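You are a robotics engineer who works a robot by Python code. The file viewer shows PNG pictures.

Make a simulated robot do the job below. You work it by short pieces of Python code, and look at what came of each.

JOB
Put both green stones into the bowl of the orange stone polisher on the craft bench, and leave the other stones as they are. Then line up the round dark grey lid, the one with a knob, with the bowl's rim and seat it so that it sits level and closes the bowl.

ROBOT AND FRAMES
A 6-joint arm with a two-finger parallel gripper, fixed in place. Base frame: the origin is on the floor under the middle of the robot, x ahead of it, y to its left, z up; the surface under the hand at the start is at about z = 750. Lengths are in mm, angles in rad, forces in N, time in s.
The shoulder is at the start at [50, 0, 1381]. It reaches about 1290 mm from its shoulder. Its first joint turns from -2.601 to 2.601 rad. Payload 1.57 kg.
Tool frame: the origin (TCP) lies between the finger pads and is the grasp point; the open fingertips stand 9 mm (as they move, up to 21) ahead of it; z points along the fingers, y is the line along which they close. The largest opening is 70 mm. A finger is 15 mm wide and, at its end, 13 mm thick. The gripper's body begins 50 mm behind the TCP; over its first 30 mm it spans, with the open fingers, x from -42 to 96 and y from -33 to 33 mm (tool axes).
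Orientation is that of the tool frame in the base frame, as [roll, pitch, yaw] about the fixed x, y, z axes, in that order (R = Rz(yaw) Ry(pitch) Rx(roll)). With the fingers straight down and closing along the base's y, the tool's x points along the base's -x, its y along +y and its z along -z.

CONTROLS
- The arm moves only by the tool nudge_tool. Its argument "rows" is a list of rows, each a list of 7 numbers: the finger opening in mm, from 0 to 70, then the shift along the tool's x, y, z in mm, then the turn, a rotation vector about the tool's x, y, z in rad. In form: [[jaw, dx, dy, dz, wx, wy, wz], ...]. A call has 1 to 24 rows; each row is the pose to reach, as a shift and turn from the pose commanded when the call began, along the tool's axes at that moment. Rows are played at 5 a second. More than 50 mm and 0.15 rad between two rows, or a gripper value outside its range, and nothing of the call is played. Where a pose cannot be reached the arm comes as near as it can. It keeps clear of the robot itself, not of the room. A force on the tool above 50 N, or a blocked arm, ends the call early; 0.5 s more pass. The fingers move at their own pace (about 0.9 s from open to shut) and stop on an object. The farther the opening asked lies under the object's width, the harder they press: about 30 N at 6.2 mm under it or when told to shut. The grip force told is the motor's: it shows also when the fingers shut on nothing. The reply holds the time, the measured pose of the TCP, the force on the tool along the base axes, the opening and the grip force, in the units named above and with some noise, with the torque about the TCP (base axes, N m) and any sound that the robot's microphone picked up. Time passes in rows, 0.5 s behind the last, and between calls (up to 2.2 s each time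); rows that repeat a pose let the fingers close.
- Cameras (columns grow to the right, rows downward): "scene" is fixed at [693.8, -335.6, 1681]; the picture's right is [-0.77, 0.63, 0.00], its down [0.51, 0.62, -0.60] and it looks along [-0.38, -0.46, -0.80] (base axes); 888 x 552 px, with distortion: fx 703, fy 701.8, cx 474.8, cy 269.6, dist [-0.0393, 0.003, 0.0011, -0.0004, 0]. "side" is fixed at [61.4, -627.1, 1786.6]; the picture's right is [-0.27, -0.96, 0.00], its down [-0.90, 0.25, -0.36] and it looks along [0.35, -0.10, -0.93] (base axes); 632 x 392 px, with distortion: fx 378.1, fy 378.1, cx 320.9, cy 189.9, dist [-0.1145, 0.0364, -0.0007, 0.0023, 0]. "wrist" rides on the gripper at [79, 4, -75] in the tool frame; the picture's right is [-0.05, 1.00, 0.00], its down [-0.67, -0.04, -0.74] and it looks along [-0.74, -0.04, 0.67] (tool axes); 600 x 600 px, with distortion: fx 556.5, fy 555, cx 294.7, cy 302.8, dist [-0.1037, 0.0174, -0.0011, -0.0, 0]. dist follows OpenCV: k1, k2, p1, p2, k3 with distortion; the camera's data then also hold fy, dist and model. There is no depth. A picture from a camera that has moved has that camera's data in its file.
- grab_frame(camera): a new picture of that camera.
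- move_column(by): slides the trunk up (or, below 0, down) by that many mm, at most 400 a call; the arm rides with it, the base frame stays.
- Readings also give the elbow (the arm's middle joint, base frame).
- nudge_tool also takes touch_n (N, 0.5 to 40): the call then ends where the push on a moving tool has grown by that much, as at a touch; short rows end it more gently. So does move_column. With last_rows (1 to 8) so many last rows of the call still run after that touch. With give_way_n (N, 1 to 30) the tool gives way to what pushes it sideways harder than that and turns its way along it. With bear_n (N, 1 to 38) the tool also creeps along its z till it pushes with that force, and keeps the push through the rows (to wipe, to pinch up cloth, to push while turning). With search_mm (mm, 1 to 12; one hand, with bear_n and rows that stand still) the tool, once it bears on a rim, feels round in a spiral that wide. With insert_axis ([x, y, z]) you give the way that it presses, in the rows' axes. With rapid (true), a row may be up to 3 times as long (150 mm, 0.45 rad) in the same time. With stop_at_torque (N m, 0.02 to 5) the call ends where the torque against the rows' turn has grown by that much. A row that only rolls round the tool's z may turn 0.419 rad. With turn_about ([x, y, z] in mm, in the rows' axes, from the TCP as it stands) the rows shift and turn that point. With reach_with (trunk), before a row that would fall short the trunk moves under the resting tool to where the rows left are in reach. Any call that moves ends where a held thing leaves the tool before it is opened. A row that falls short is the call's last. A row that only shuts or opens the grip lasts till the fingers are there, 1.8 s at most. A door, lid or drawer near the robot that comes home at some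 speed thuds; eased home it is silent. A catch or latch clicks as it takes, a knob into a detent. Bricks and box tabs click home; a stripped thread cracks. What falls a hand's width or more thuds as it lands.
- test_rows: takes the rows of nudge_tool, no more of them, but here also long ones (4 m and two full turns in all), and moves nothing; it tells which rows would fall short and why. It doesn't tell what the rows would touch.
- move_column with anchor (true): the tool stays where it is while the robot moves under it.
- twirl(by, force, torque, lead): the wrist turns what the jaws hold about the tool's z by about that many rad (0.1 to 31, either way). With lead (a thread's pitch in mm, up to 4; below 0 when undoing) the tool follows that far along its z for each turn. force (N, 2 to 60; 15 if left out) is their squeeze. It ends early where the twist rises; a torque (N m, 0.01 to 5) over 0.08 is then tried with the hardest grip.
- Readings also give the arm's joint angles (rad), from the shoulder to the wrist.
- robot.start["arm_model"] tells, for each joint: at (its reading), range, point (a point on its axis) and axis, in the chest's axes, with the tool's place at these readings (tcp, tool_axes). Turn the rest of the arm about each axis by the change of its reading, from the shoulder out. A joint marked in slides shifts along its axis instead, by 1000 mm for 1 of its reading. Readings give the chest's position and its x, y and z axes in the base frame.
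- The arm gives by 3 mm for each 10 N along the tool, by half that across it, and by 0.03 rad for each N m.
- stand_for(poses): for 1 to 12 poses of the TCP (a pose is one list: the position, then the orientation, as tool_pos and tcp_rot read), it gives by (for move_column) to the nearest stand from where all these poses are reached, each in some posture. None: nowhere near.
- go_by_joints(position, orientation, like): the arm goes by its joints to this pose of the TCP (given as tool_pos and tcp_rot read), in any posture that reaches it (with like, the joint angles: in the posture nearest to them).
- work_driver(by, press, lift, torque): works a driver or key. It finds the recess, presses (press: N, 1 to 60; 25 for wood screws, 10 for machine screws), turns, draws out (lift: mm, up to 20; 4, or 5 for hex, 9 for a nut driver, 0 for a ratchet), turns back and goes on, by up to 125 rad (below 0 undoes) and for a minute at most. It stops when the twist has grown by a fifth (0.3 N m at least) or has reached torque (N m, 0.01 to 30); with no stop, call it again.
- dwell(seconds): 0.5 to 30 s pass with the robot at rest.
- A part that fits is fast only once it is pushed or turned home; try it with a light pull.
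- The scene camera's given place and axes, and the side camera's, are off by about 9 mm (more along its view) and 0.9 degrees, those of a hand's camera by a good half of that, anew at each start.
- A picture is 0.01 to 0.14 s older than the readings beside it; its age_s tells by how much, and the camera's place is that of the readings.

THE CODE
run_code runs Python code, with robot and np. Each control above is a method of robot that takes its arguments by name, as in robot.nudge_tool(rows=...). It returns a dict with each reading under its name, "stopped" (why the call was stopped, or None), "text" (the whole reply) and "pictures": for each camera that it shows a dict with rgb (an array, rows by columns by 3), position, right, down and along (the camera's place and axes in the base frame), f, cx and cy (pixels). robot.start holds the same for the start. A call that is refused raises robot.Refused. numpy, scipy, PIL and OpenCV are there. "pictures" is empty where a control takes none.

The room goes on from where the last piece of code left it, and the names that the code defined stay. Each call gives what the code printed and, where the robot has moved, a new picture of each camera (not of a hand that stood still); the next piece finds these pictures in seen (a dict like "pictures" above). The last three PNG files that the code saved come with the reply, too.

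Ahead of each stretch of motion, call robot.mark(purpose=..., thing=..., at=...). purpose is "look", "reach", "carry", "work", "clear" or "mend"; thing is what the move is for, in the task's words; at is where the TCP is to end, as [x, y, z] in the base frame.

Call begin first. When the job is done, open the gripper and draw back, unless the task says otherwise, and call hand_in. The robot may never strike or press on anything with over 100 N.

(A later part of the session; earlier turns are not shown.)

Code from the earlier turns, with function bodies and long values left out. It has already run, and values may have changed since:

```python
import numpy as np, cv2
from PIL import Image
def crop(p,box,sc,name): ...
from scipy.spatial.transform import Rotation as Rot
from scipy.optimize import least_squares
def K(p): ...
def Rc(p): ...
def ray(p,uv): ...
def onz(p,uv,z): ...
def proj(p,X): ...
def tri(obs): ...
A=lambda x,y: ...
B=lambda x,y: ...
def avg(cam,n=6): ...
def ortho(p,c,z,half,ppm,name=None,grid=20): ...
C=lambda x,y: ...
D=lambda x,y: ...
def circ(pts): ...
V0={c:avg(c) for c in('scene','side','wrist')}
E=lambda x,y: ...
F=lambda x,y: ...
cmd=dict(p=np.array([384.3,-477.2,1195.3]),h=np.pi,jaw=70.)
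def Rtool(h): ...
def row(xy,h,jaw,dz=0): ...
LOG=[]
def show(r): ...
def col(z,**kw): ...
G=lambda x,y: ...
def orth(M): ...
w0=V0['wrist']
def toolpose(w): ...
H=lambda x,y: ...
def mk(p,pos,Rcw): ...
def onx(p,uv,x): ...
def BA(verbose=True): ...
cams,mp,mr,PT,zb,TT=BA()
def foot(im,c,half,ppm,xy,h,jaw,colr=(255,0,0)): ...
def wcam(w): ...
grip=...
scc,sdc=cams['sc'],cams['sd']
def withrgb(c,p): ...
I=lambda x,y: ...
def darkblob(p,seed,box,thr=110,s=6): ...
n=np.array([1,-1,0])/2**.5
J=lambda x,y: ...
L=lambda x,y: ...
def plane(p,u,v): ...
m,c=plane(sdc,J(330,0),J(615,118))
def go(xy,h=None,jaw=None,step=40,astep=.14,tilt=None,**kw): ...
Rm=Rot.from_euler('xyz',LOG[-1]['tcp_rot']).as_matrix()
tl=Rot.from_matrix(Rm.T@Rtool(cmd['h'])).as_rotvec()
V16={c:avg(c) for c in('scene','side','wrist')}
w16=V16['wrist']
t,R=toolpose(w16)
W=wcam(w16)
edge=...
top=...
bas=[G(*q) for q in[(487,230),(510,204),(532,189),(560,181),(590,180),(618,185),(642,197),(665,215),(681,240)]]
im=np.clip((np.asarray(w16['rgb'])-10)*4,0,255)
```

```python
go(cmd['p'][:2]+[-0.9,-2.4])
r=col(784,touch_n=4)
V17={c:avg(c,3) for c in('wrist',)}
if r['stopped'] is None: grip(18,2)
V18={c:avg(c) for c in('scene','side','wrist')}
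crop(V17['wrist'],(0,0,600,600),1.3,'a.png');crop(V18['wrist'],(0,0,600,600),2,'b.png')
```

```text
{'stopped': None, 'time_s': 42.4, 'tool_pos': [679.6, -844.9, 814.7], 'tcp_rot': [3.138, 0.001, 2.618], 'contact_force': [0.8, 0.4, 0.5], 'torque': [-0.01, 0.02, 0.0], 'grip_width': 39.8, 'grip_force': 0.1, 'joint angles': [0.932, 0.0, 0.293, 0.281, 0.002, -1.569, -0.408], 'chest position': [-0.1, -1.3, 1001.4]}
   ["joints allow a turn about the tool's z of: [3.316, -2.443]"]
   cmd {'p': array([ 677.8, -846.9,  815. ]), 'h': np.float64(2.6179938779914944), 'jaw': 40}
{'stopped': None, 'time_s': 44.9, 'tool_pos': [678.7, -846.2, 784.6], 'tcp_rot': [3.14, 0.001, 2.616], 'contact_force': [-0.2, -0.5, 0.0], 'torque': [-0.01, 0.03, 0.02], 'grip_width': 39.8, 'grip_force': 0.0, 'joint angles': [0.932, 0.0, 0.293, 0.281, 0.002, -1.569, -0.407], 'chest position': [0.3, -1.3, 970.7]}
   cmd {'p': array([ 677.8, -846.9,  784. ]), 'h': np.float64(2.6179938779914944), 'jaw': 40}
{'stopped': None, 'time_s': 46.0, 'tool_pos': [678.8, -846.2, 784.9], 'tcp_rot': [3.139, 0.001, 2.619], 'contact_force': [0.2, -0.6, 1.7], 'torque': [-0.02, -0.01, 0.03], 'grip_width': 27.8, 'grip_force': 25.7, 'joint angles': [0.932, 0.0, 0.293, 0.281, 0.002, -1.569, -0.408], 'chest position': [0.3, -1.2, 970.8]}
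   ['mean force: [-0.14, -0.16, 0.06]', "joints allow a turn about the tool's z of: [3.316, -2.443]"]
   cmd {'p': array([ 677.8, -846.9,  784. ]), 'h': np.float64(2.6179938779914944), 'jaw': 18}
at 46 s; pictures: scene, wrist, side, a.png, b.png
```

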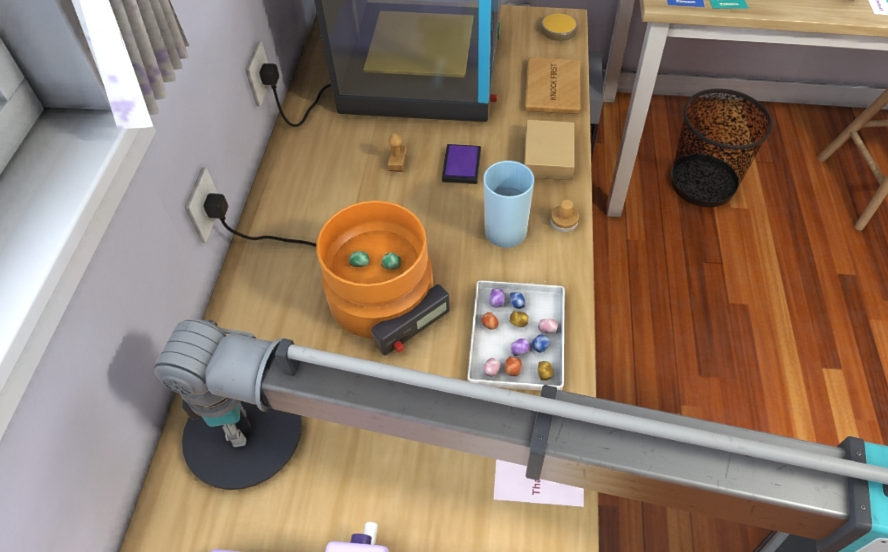

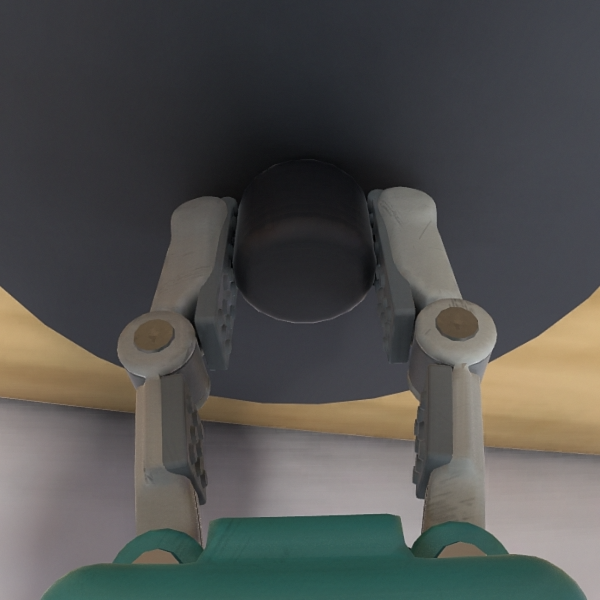

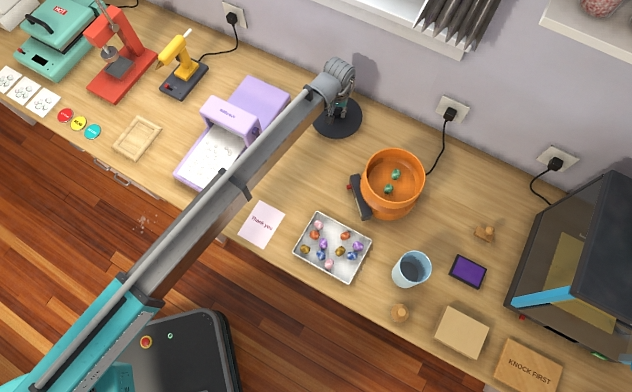

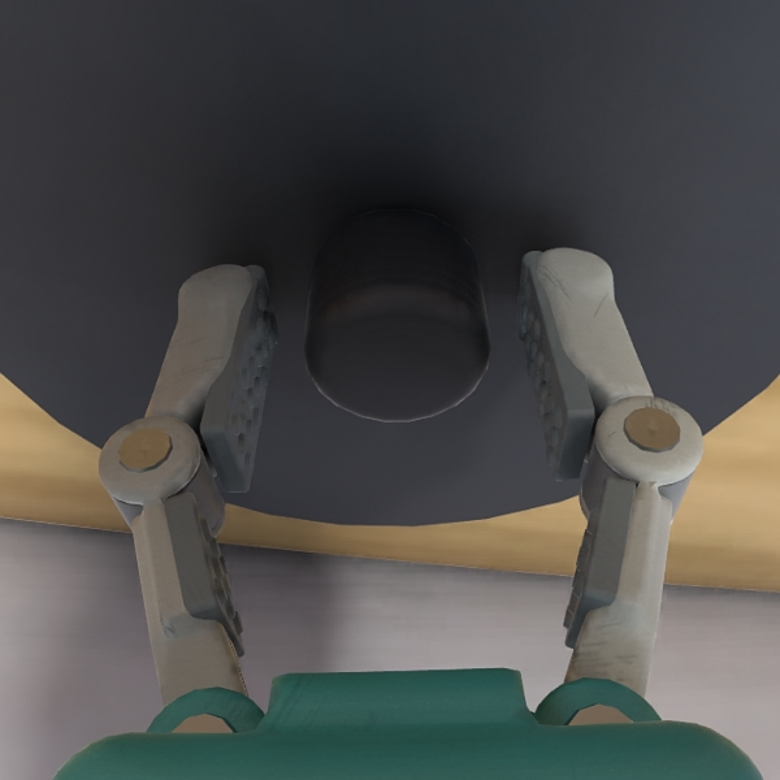

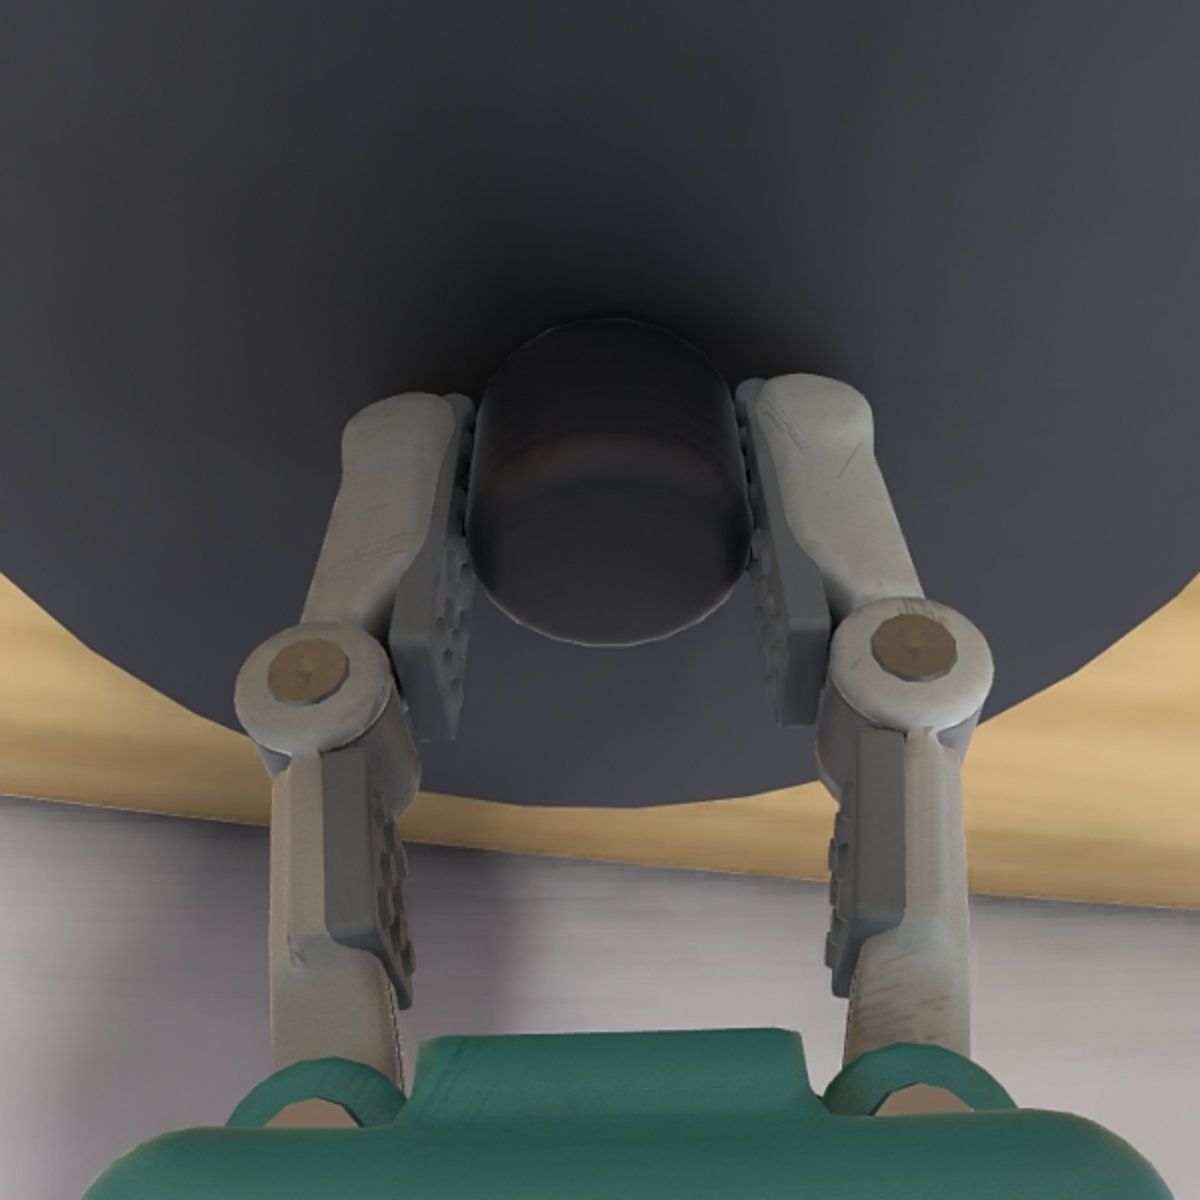

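```python
TC=mk(w0,mp,mr)
top18=[G(*q) for q in[(467,540),(473,574),(493,604),(522,627),(556,641),(594,647),(632,646),(670,636),(703,618),(730,592),(747,560),(752,525)]]
bas18=[G(*q) for q in[(489,380),(513,351),(543,331),(577,320),(611,318),(645,323),(677,337),(706,358),(727,385)]]
edge18=[G(*q) for q in[(0,572),(88,646),(187,708),(415,791),(525,804),(640,807),(745,797),(985,720),(1085,668),(1180,597)]]
for z in(2,3,4,5):print('top',z,circ([onz(TC,u,z) for u in top18]))
for z in(22,23,24,25):print('base',z,circ([onz(TC,u,z) for u in bas18]),circ([onz(TC,u,z) for u in edge18]))
robot.mark(purpose='carry',thing='dark grey lid',at=[388.6,-916,913])
cmd['p']=np.array([679.0,-845.8,784.7])
col(936)
V19={c:avg(c,3) for c in('scene','wrist')}
if LOG[-1]['stopped'] is None and LOG[-1]['grip_width']>24:
    go((388.6,-915.9),step=32)
V20={c:avg(c) for c in('scene','side','wrist')}
print(toolpose(V20['wrist'])[0])
crop(V19['scene'],(110,280,330,480),4,'a.png');crop(V20['scene'],(280,140,480,360),4,'b.png');crop(V20['wrist'],(0,0,600,600),2,'c.png')
```

```text
top 2 (array([ 1.23, -0.04]), np.float64(13.5), np.float64(0.21))
top 3 (array([ 0.21, -0.07]), np.float64(13.7), np.float64(0.21))
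top 4 (array([-0.81, -0.11]), np.float64(13.9), np.float64(0.21))
top 5 (array([-1.83, -0.14]), np.float64(14.0), np.float64(0.21))
base 22 (array([ 0.97, -0.09]), np.float64(13.7), np.float64(0.1)) (array([3.69, 0.61]), np.float64(80.6), np.float64(0.29))
base 23 (array([ 0.16, -0.12]), np.float64(13.8), np.float64(0.11)) (array([2.91, 0.59]), np.float64(81.5), np.float64(0.29))
base 24 (array([-0.64, -0.15]), np.float64(14.0), np.float64(0.11)) (array([2.13, 0.57]), np.float64(82.3), np.float64(0.29))
base 25 (array([-1.45, -0.18]), np.float64(14.1), np.float64(0.11)) (array([1.35, 0.55]), np.float64(83.2), np.float64(0.3))
{'stopped': None, 'time_s': 48.3, 'tool_pos': [677.0, -847.0, 936.5], 'tcp_rot': [3.139, 0.001, 2.619], 'contact_force': [0.1, -0.1, -1.0], 'torque': [0.03, -0.01, -0.02], 'grip_width': 27.8, 'grip_force': 25.9, 'joint angles': [0.932, 0.0, 0.293, 0.281, 0.002, -1.569, -0.408], 'chest position': [-0.3, -0.8, 1123.6]}
   cmd {'p': array([ 679. , -845.8,  936. ]), 'h': np.float64(2.6179938779914944), 'jaw': 18}
{'stopped': None, 'time_s': 51.0, 'tool_pos': [386.9, -919.2, 936.0], 'tcp_rot': [3.139, 0.001, 2.619], 'contact_force': [-0.1, 0.5, -0.9], 'torque': [0.0, 0.04, 0.0], 'grip_width': 27.8, 'grip_force': 25.6, 'joint angles': [1.218, 0.0, 0.255, 0.243, 0.002, -1.571, -0.695], 'chest position': [-0.4, -0.8, 1123.7]}
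   ["joints allow a turn about the tool's z of: [3.665, -2.269]"]
   cmd {'p': array([ 388.6, -915.9,  936. ]), 'h': np.float64(2.6179938779914944), 'jaw': 18}
[ 387.26 -917.3   935.96]
at 51 s; pictures: scene, wrist, side, a.png, b.png, c.png
```

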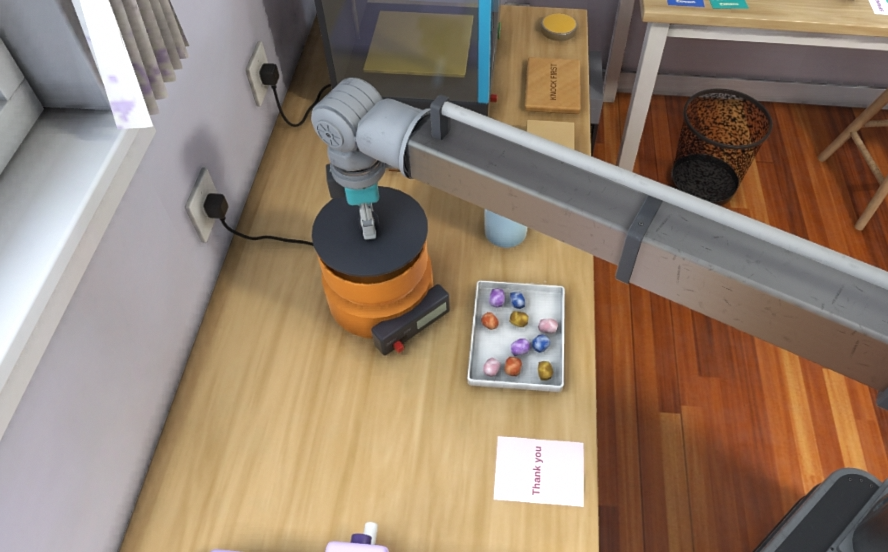

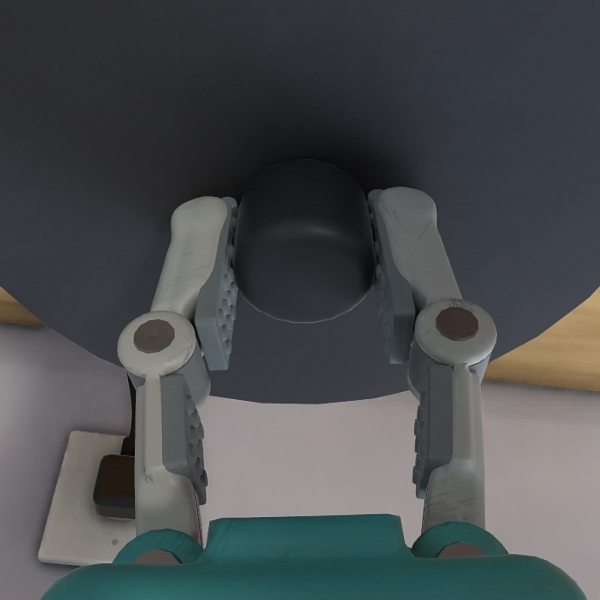

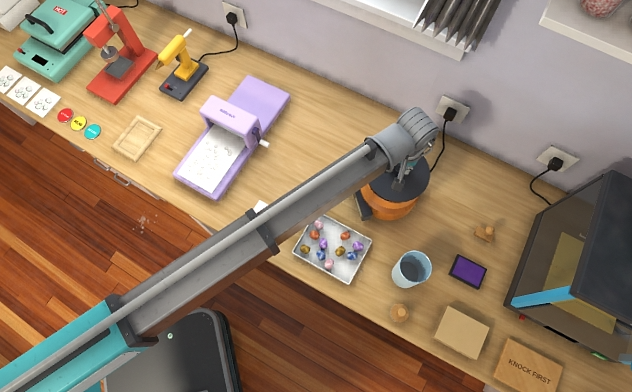

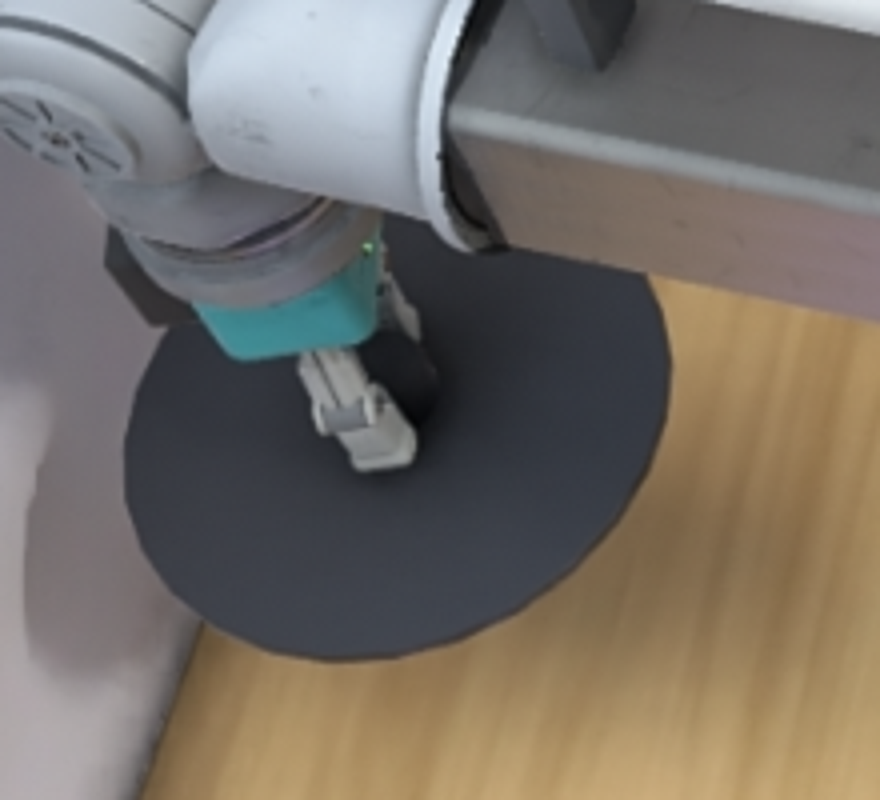

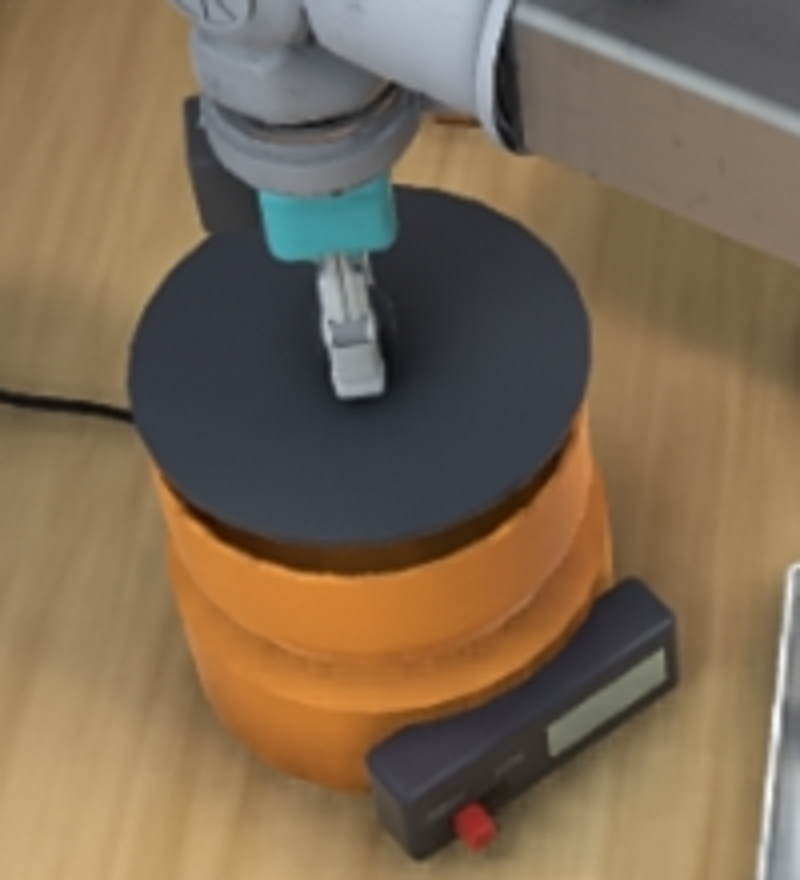

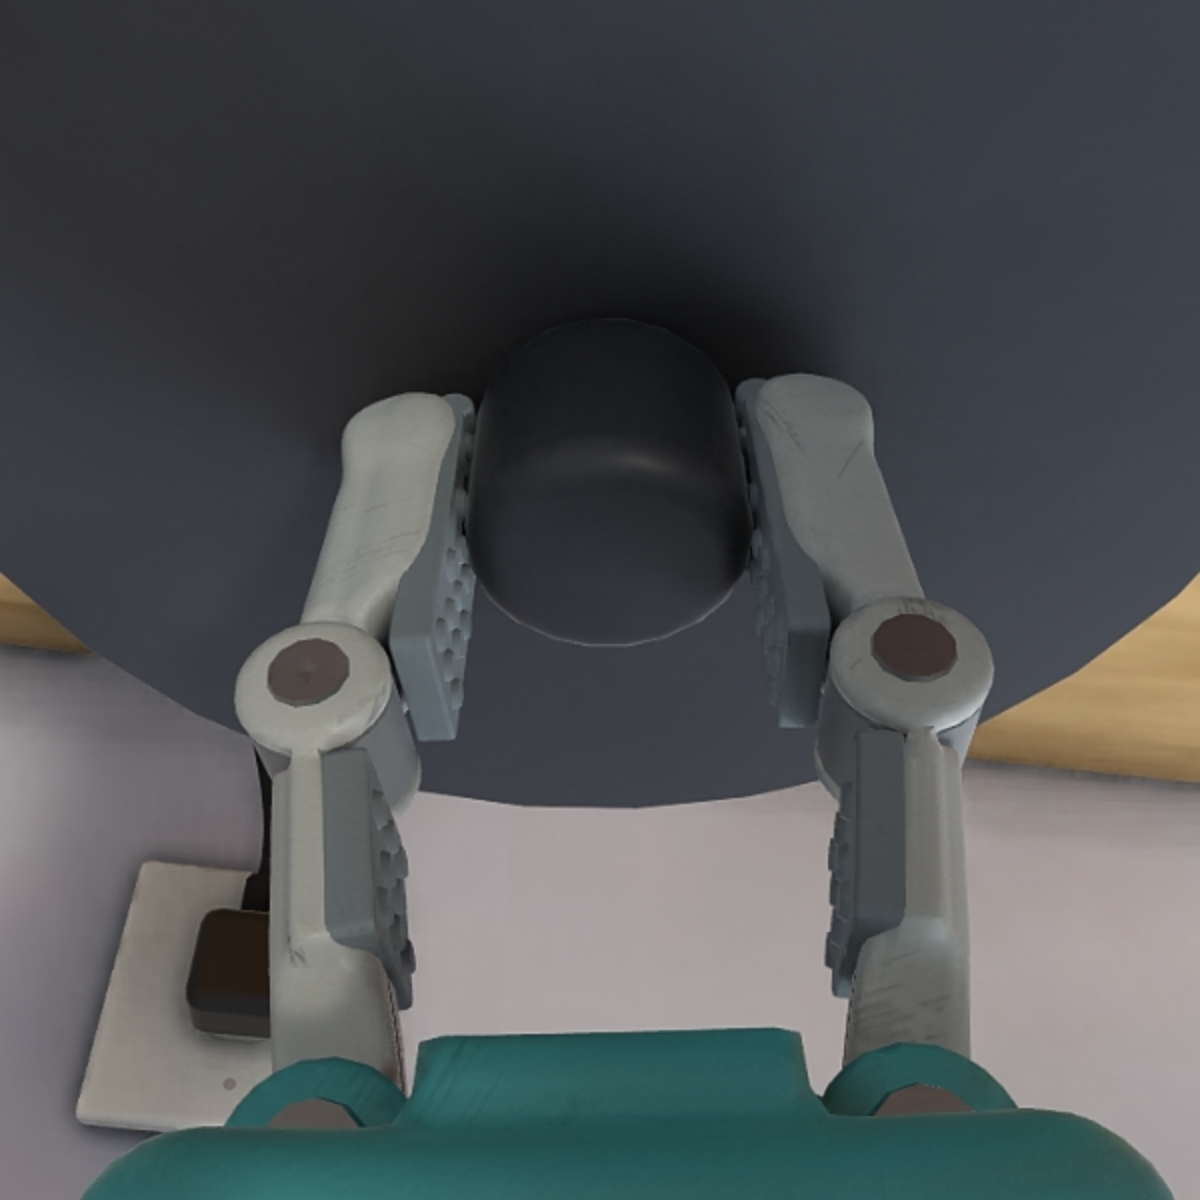

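```python
from scipy.ndimage import map_coordinates,gaussian_filter1d
def radial(cam,rgb,c,z,r0,r1,sign=1,ch=0,n=120,minc=40):
    pts=[];rr=np.arange(r0,r1,.1)
    for a in np.arange(n)*2*np.pi/n:
        P=np.c_[c[0]+rr*np.cos(a),c[1]+rr*np.sin(a),np.full(len(rr),z)];u=proj(cam,P)
        v=map_coordinates(np.asarray(rgb,float)[...,ch],[u[:,1],u[:,0]],order=1)
        d=np.gradient(gaussian_filter1d(v,8))*sign;i=np.argmax(d)
        if sign*(v[-1]-v[0])>minc and 5<i<len(rr)-5 and (sign<0 or v[0]<85): pts.append(P[i])
    return np.array(pts)
def rcirc(P,r=None):
    f=lambda x:np.linalg.norm(P[:,:2]-x[:2],axis=1)-(x[2] if r is None else r)
    so=least_squares(f,[388,-916,80],loss='cauchy',f_scale=.4);return so.x,len(P),np.median(abs(so.fun)).round(2)
for z in(906,908,910,912):
    print(z,rcirc(radial(scc,V20['scene']['rgb'],(387,-917),z,77,89)),rcirc(radial(sdc,V20['side']['rgb'],(387,-917),z,76,90)))
# rim ridge in the start pictures
def ridge(cam,rgb,c,z,n=120):
    pts=[];rr=np.arange(72,84,.1);im=np.asarray(rgb,float);im=im[...,0]*1+im[...,1]*.5-im[...,2]*.6
    for a in np.arange(n)*2*np.pi/n:
        P=np.c_[c[0]+rr*np.cos(a),c[1]+rr*np.sin(a),np.full(len(rr),z)];u=proj(cam,P)
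        v=gaussian_filter1d(map_coordinates(im,[u[:,1],u[:,0]],order=1),8);i=np.argmax(v)
        if 5<i<len(rr)-5: pts.append(P[i])
    return np.array(pts)
for z in(880,882,884,886):
    print(z,rcirc(ridge(scc,V18['scene']['rgb'],(388.5,-915.5),z)),rcirc(ridge(sdc,V18['side']['rgb'],(388.5,-915.5),z)))
a=ortho(withrgb(scc,V20['scene']),(388.5,-915.5),909,110,3);b=ortho(withrgb(sdc,V20['side']),(388.5,-915.5),909,110,3)
c_=ortho(withrgb(scc,V18['scene']),(388.5,-915.5),883.5,110,3);d_=ortho(withrgb(sdc,V18['side']),(388.5,-915.5),883.5,110,3)
for im,r_ in((a,83),(b,83),(c_,80),(d_,80)): cv2.circle(im,(330,330),int(r_*3),(0,255,0),1)
Image.fromarray(np.vstack([np.hstack([a,b]),np.hstack([c_,d_])])).save('a.png')
```

```text
906 (array([ 385.3 , -919.08,   83.1 ]), 84, np.float64(0.24)) (array([ 389.32, -915.45,   85.68]), 62, np.float64(0.57))
908 (array([ 386.04, -917.59,   82.88]), 81, np.float64(0.26)) (array([ 388.75, -914.7 ,   85.6 ]), 64, np.float64(0.47))
910 (array([ 386.85, -916.04,   82.68]), 82, np.float64(0.24)) (array([ 388.11, -913.99,   85.52]), 64, np.float64(0.47))
912 (array([ 387.59, -914.63,   82.45]), 76, np.float64(0.21)) (array([ 387.07, -913.41,   85.08]), 65, np.float64(0.48))
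880 (array([ 388.06, -916.49,   77.49]), 120, np.float64(0.22)) (array([ 390.11, -914.87,   77.66]), 119, np.float64(0.25))
882 (array([ 388.76, -915.03,   77.31]), 120, np.float64(0.22)) (array([ 389.37, -914.26,   77.46]), 119, np.float64(0.3))
884 (array([ 389.52, -913.55,   77.12]), 120, np.float64(0.21)) (array([ 388.66, -913.63,   77.24]), 119, np.float64(0.32))
886 (array([ 390.33, -912.1 ,   76.9 ]), 119, np.float64(0.22)) (array([ 387.94, -913.02,   77.1 ]), 119, np.float64(0.27))
at 51 s; pictures: a.png
```

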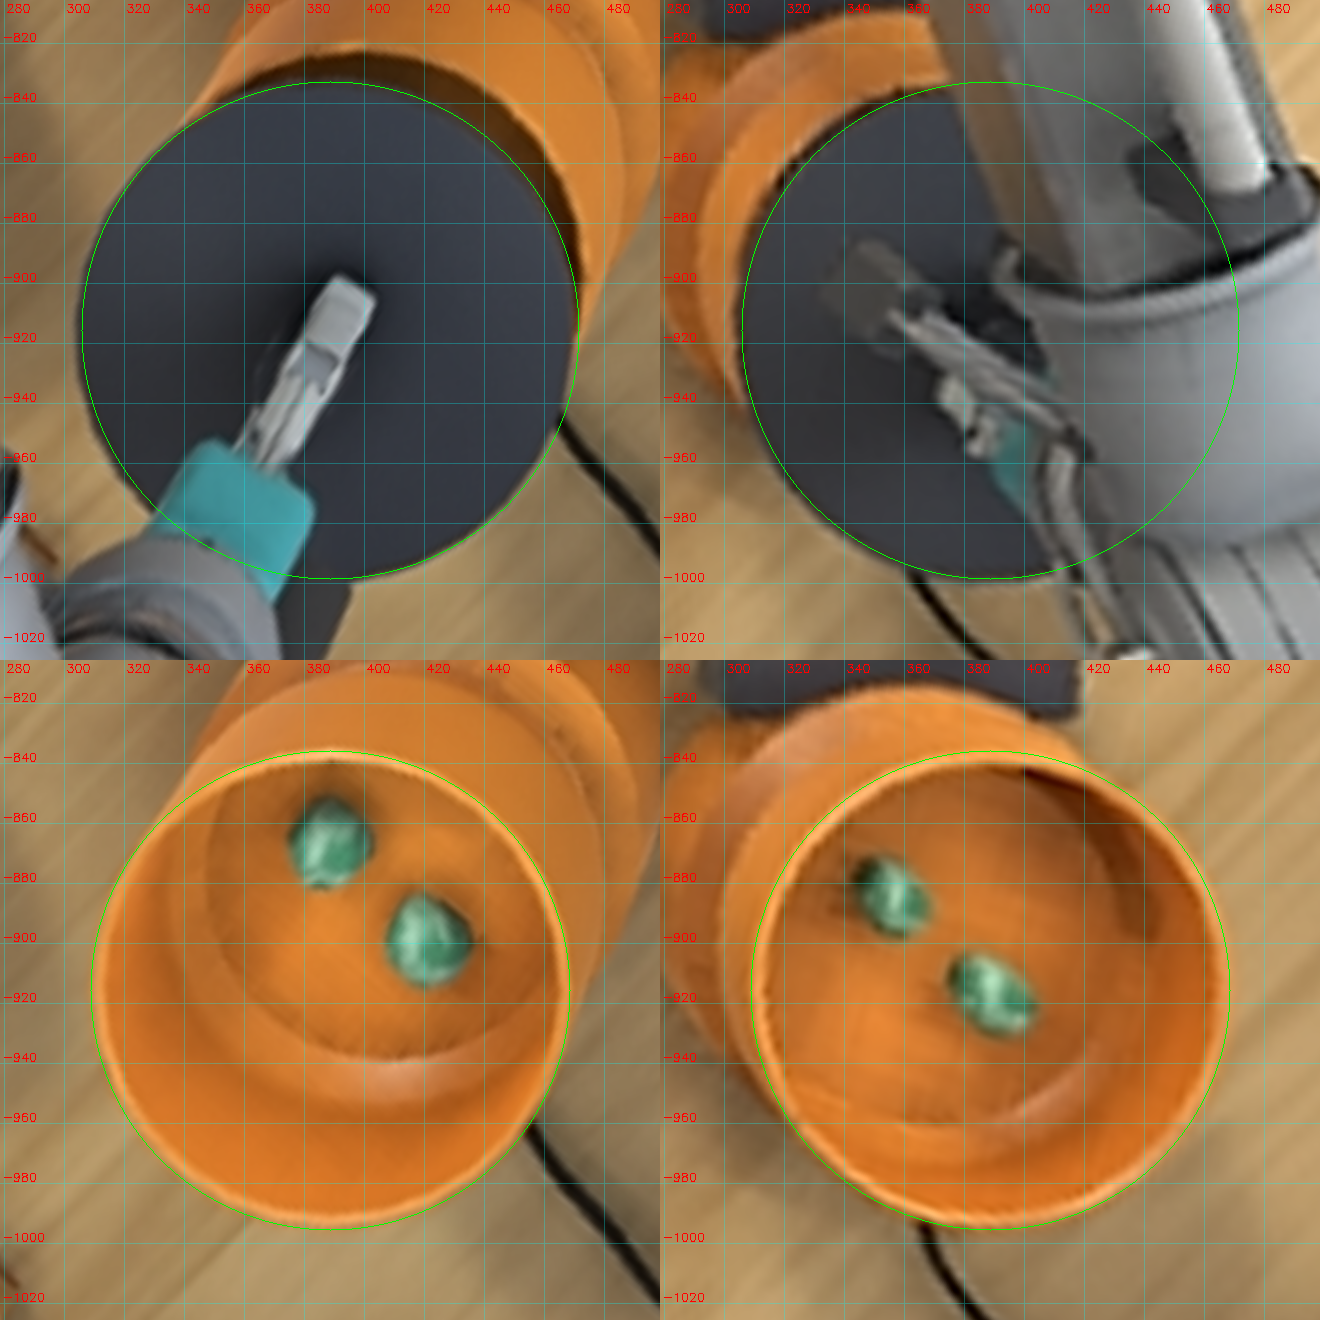

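```python
go(cmd['p'][:2]+[2.1,2.6])
r=col(906,touch_n=5)
V21={c:avg(c) for c in('scene','side','wrist')}
print(toolpose(V21['wrist'])[0])
crop(V21['scene'],(280,140,480,360),4,'b.png');crop(V21['side'],(340,120,450,230),8,'c.png')
for z in(882,884,886,888,890):
    print(z,rcirc(radial(scc,V21['scene']['rgb'],(389,-915),z,77,89)),rcirc(radial(sdc,V21['side']['rgb'],(389,-915),z,76,90)))
```

```text
{'stopped': None, 'time_s': 51.5, 'tool_pos': [390.6, -914.4, 936.9], 'tcp_rot': [3.141, 0.001, 2.615], 'contact_force': [0.2, -0.1, -0.9], 'torque': [0.04, -0.02, 0.01], 'grip_width': 27.8, 'grip_force': 25.8, 'joint angles': [1.215, 0.0, 0.253, 0.243, 0.002, -1.569, -0.689], 'chest position': [-0.4, -0.6, 1123.6]}
   ["joints allow a turn about the tool's z of: [3.665, -2.269]"]
   cmd {'p': array([ 390.7, -913.3,  936. ]), 'h': np.float64(2.6179938779914944), 'jaw': 18}
{'stopped': 'the force on the tool changed by as much as was asked; the commanded pose is now the measured one', 'time_s': 53.4, 'tool_pos': [389.9, -914.7, 920.5], 'tcp_rot': [3.141, 0.003, 2.617], 'contact_force': [0.3, -0.2, -0.4], 'torque': [0.01, 0.0, 0.0], 'grip_width': 27.8, 'grip_force': 26.0, 'joint angles': [1.215, 0.0, 0.253, 0.243, 0.002, -1.569, -0.691], 'chest position': [-0.1, 0.7, 1106.1]}
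   ['stopped: the force on the tool changed by as much as was asked; the commanded pose is now the measured one']
   cmd {'p': array([ 390.7, -913.3,  906. ]), 'h': np.float64(2.6179938779914944), 'jaw': 18}
[ 390.6  -915.01  919.37]
882 (array([ 386.12, -919.92,   83.85]), 89, np.float64(0.32)) (array([ 393.49, -916.22,   84.02]), 65, np.float64(0.41))
884 (array([ 386.78, -918.76,   83.85]), 108, np.float64(0.24)) (array([ 392.79, -915.6 ,   83.81]), 64, np.float64(0.37))
886 (array([ 387.37, -917.4 ,   83.74]), 111, np.float64(0.32)) (array([ 392.12, -915.02,   83.63]), 64, np.float64(0.34))
888 (array([ 388.11, -915.98,   83.55]), 110, np.float64(0.33)) (array([ 391.29, -914.44,   83.43]), 64, np.float64(0.38))
890 (array([ 388.88, -914.54,   83.38]), 108, np.float64(0.27)) (array([ 390.37, -913.83,   83.14]), 63, np.float64(0.37))
at 53 s; pictures: scene, wrist, side, b.png, c.png
```

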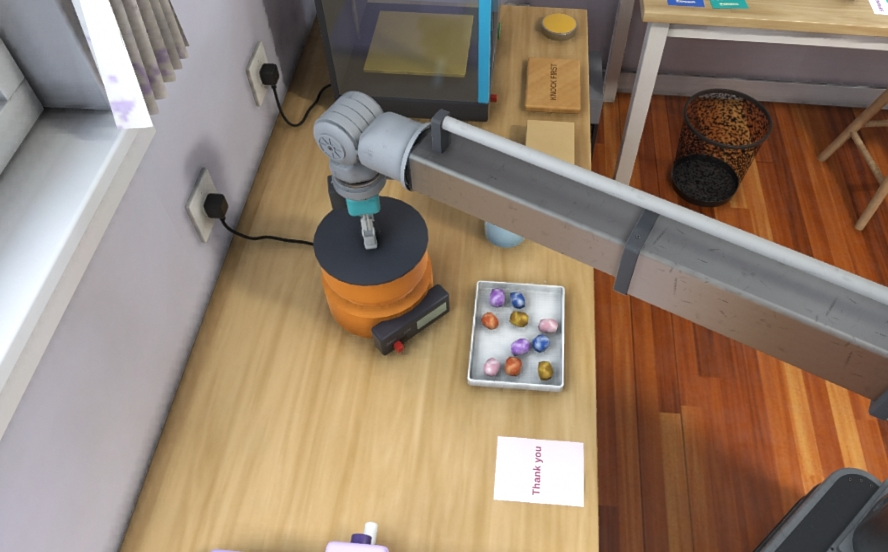

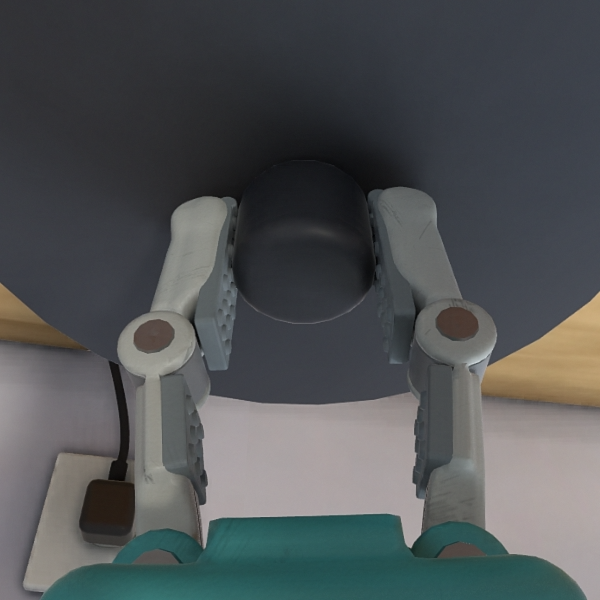

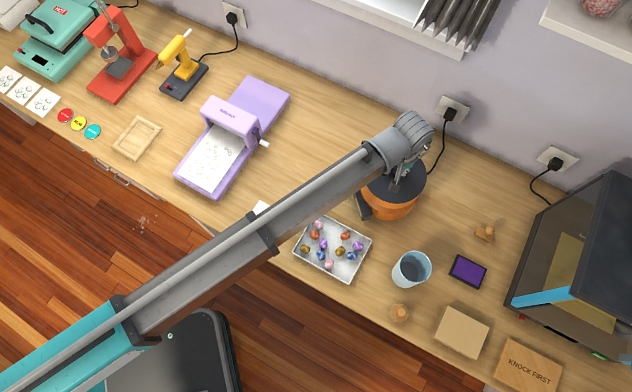

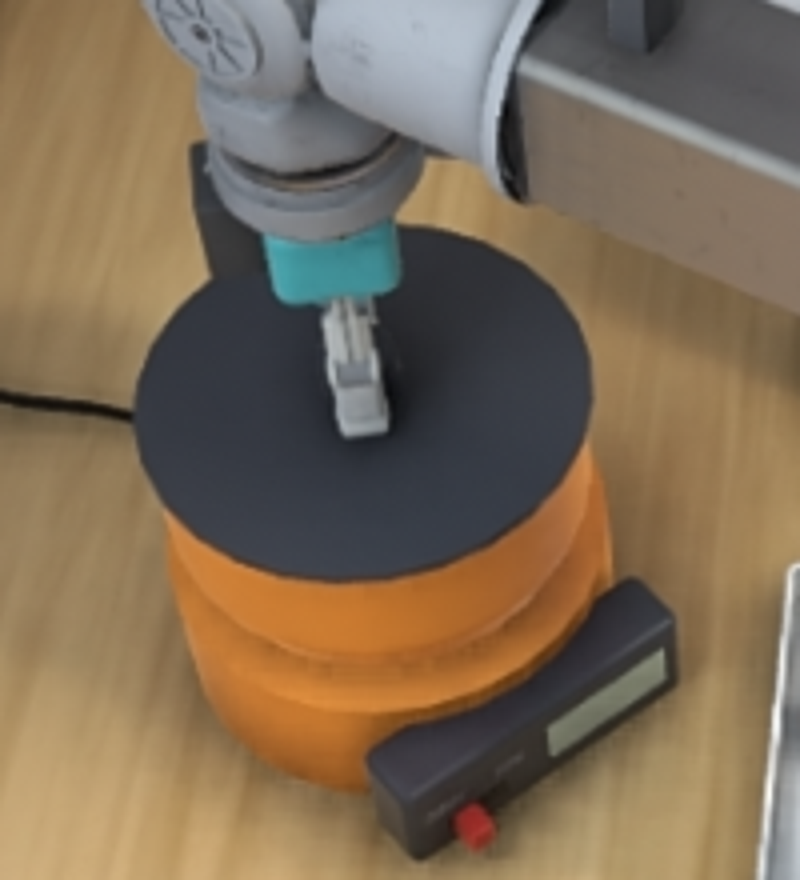

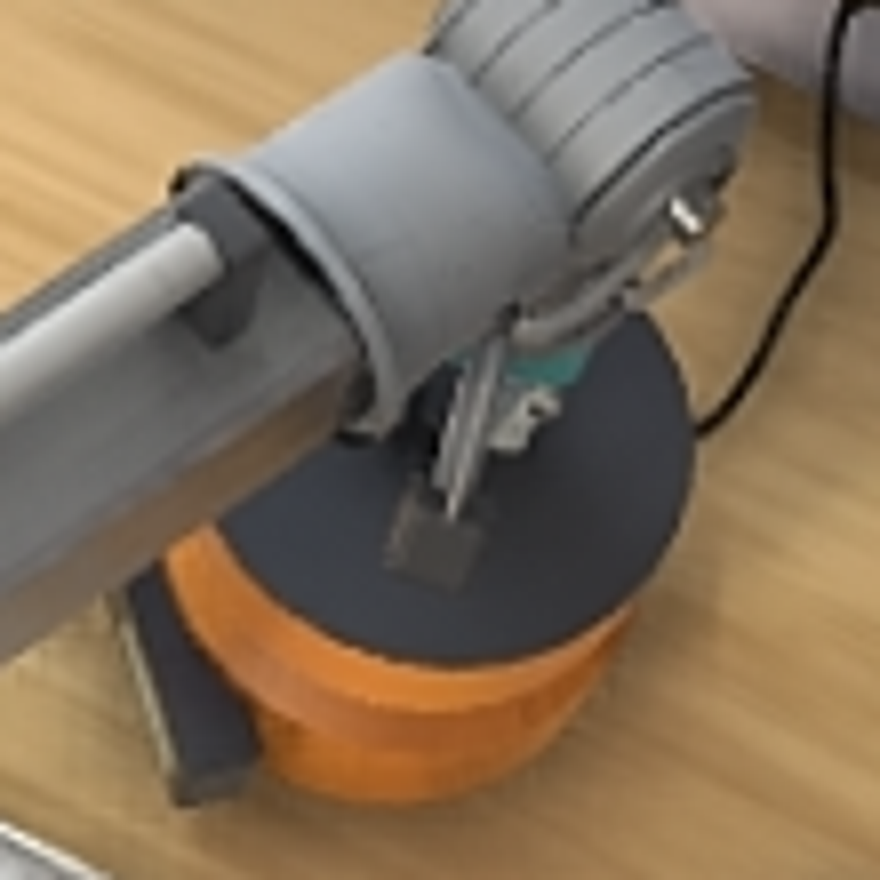

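```python
def edgepts(w):
    im=np.asarray(w['rgb'],float)[...,0];out_=[]
    for x in list(range(4,112,6))+list(range(216,405,8))+list(range(500,598,6)):
        y0=np.interp(x,[u[0] for u in edge18]+[600],[u[1] for u in edge18]+[286]);ys=np.arange(y0-14,y0+14,.1)
        v=gaussian_filter1d(map_coordinates(im,[ys,np.full(len(ys),x)],order=1),7);out_.append((x,ys[np.argmax(np.gradient(v))]))
    return np.array(out_)
e18=edgepts(V18['wrist'])
def lidtilt(w):
    e=edgepts(w);P=np.array([onz(TC,u,25.5) for u in e18]);dz=[]
    for u,u0,p in zip(e,e18,P):
        r0=np.linalg.norm(p[:2]);zs=np.linspace(15,36,43);rs=[np.linalg.norm(onz(TC,u,z)[:2]) for z in zs];dz.append(25.5-np.interp(r0,rs,zs))
    co=np.linalg.lstsq(np.c_[P[:,:2],np.ones(len(P))],dz,rcond=None)[0]
    print('rise per tool x,y (mrad)',co[:2]*1000,'mm',co[2].round(2),np.round(dz,1)[::6])
lidtilt(V20['wrist']);lidtilt(V21['wrist'])
def diffim(a,b,box,s,name):
    d=np.clip(128+3*(np.asarray(a['rgb'],float)-np.asarray(b['rgb'],float)),0,255);crop(dict(rgb=d),box,s,name)
diffim(V21['scene'],V0['scene'],(290,180,590,400),3,'a.png')
print(LOG[-1]['text'])
```

```text
rise per tool x,y (mrad) [-0.93  0.42] mm -0.08 [ 0.  -0.1 -0.   0.   0.   0.   0.  -0.   0.   0. ]
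rise per tool x,y (mrad) [ 0.15 12.66] mm 0.24 [-0.9 -0.9 -1.  -0.2  0.   0.2  0.4  0.9  1.   1.2]
time_s: 53.4
tool_pos: [389.9, -914.7, 920.5]
tcp_rot: [3.141, 0.003, 2.617]
contact_force: [0.3, -0.2, -0.4]
torque: [0.01, 0.0, 0.0]
grip_width: 27.8
grip_force: 26.0
joint angles: [1.215, 0.0, 0.253, 0.243, 0.002, -1.569, -0.691]
elbow: [357.1, -821.9, 1105.8]
trunk travel left (down, up): [-601.0, 369.0]
chest position: [-0.1, 0.7, 1106.1]
chest axes: [[1.0, 0.0, 0.0], [0.0, 1.0, 0.0001], [0.0, -0.0001, 1.0]]
stopped: the force on the tool changed by as much as was asked; the commanded pose is now the measured one
at 53 s; pictures: a.png
```

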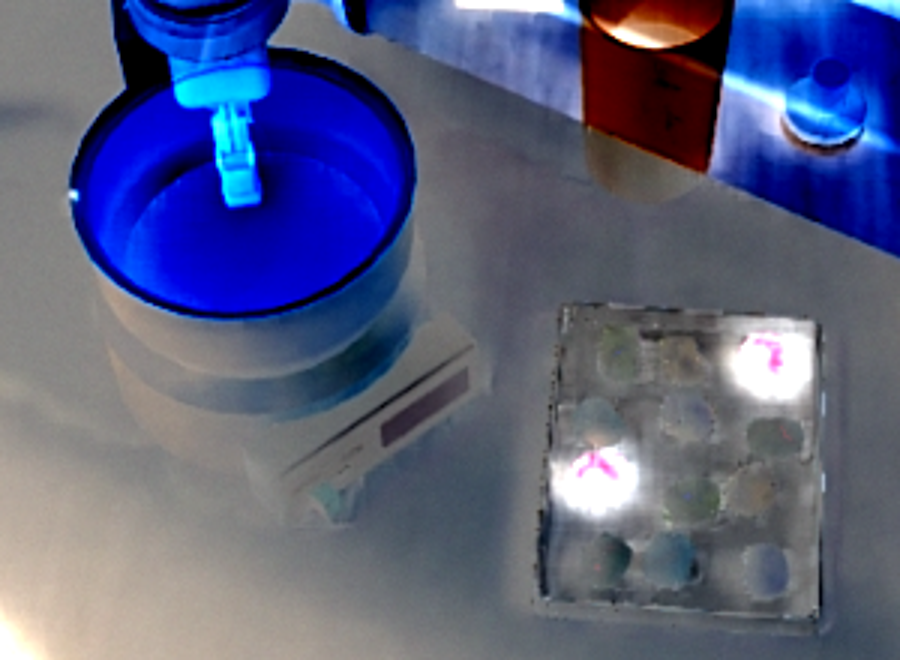

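```python
robot.mark(purpose='work',thing='dark grey lid',at=[389.2,-916.2,912])
cmd['p']=np.array([390.1,-914.8,920.])
go(cmd['p'][:2]+[-0.9,-1.35])
r=col(907,touch_n=5)
V22={c:avg(c) for c in('scene','side','wrist')}
print(toolpose(V22['wrist'])[0]);lidtilt(V22['wrist'])
crop(V22['scene'],(280,140,480,360),4,'b.png')
for z in(882,884,886,888,890):
    print(z,rcirc(radial(scc,V22['scene']['rgb'],(389,-915),z,77,89)),rcirc(radial(sdc,V22['side']['rgb'],(389,-915),z,76,90)))
```

```text
{'stopped': None, 'time_s': 53.8, 'tool_pos': [390.4, -915.8, 920.1], 'tcp_rot': [3.141, 0.003, 2.617], 'contact_force': [0.1, -0.5, -0.2], 'torque': [0.01, 0.02, -0.01], 'grip_width': 27.8, 'grip_force': 25.8, 'joint angles': [1.216, 0.0, 0.255, 0.243, 0.002, -1.571, -0.691], 'chest position': [-0.1, 0.6, 1106.0]}
   ["joints allow a turn about the tool's z of: [3.665, -2.269]"]
   cmd {'p': array([ 389.2 , -916.15,  920.  ]), 'h': np.float64(2.6179938779914944), 'jaw': 18}
{'stopped': 'the force on the tool changed by as much as was asked; the commanded pose is now the measured one', 'time_s': 54.8, 'tool_pos': [388.3, -914.9, 918.7], 'tcp_rot': [3.139, 0.001, 2.618], 'contact_force': [0.3, -0.2, -0.9], 'torque': [-0.02, -0.01, 0.03], 'grip_width': 27.8, 'grip_force': 25.7, 'joint angles': [1.216, 0.0, 0.255, 0.243, 0.002, -1.571, -0.693], 'chest position': [-1.3, 0.0, 1104.5]}
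   ['stopped: the force on the tool changed by as much as was asked; the commanded pose is now the measured one']
   cmd {'p': array([ 389.2 , -916.15,  907.  ]), 'h': np.float64(2.6179938779914944), 'jaw': 18}
[ 389.61 -915.71  917.85]
rise per tool x,y (mrad) [-8.87 22.12] mm 0.48 [-1.4 -1.2 -1.   0.3  0.7  1.1  1.5  2.3  2.3  2.4]
882 (array([ 386.09, -919.57,   83.36]), 93, np.float64(0.31)) (array([ 391.26, -916.65,   83.53]), 62, np.float64(0.33))
884 (array([ 386.72, -918.39,   83.24]), 109, np.float64(0.25)) (array([ 390.44, -916.13,   83.32]), 62, np.float64(0.36))
886 (array([ 387.54, -916.95,   83.07]), 111, np.float64(0.29)) (array([ 390.01, -915.5 ,   83.25]), 62, np.float64(0.4))
888 (array([ 388.3 , -915.49,   82.88]), 111, np.float64(0.26)) (array([ 389.58, -914.82,   83.18]), 63, np.float64(0.45))
890 (array([ 389.02, -914.15,   82.71]), 106, np.float64(0.28)) (array([ 388.72, -914.21,   82.92]), 64, np.float64(0.45))
at 55 s; pictures: scene, wrist, side, b.png
```

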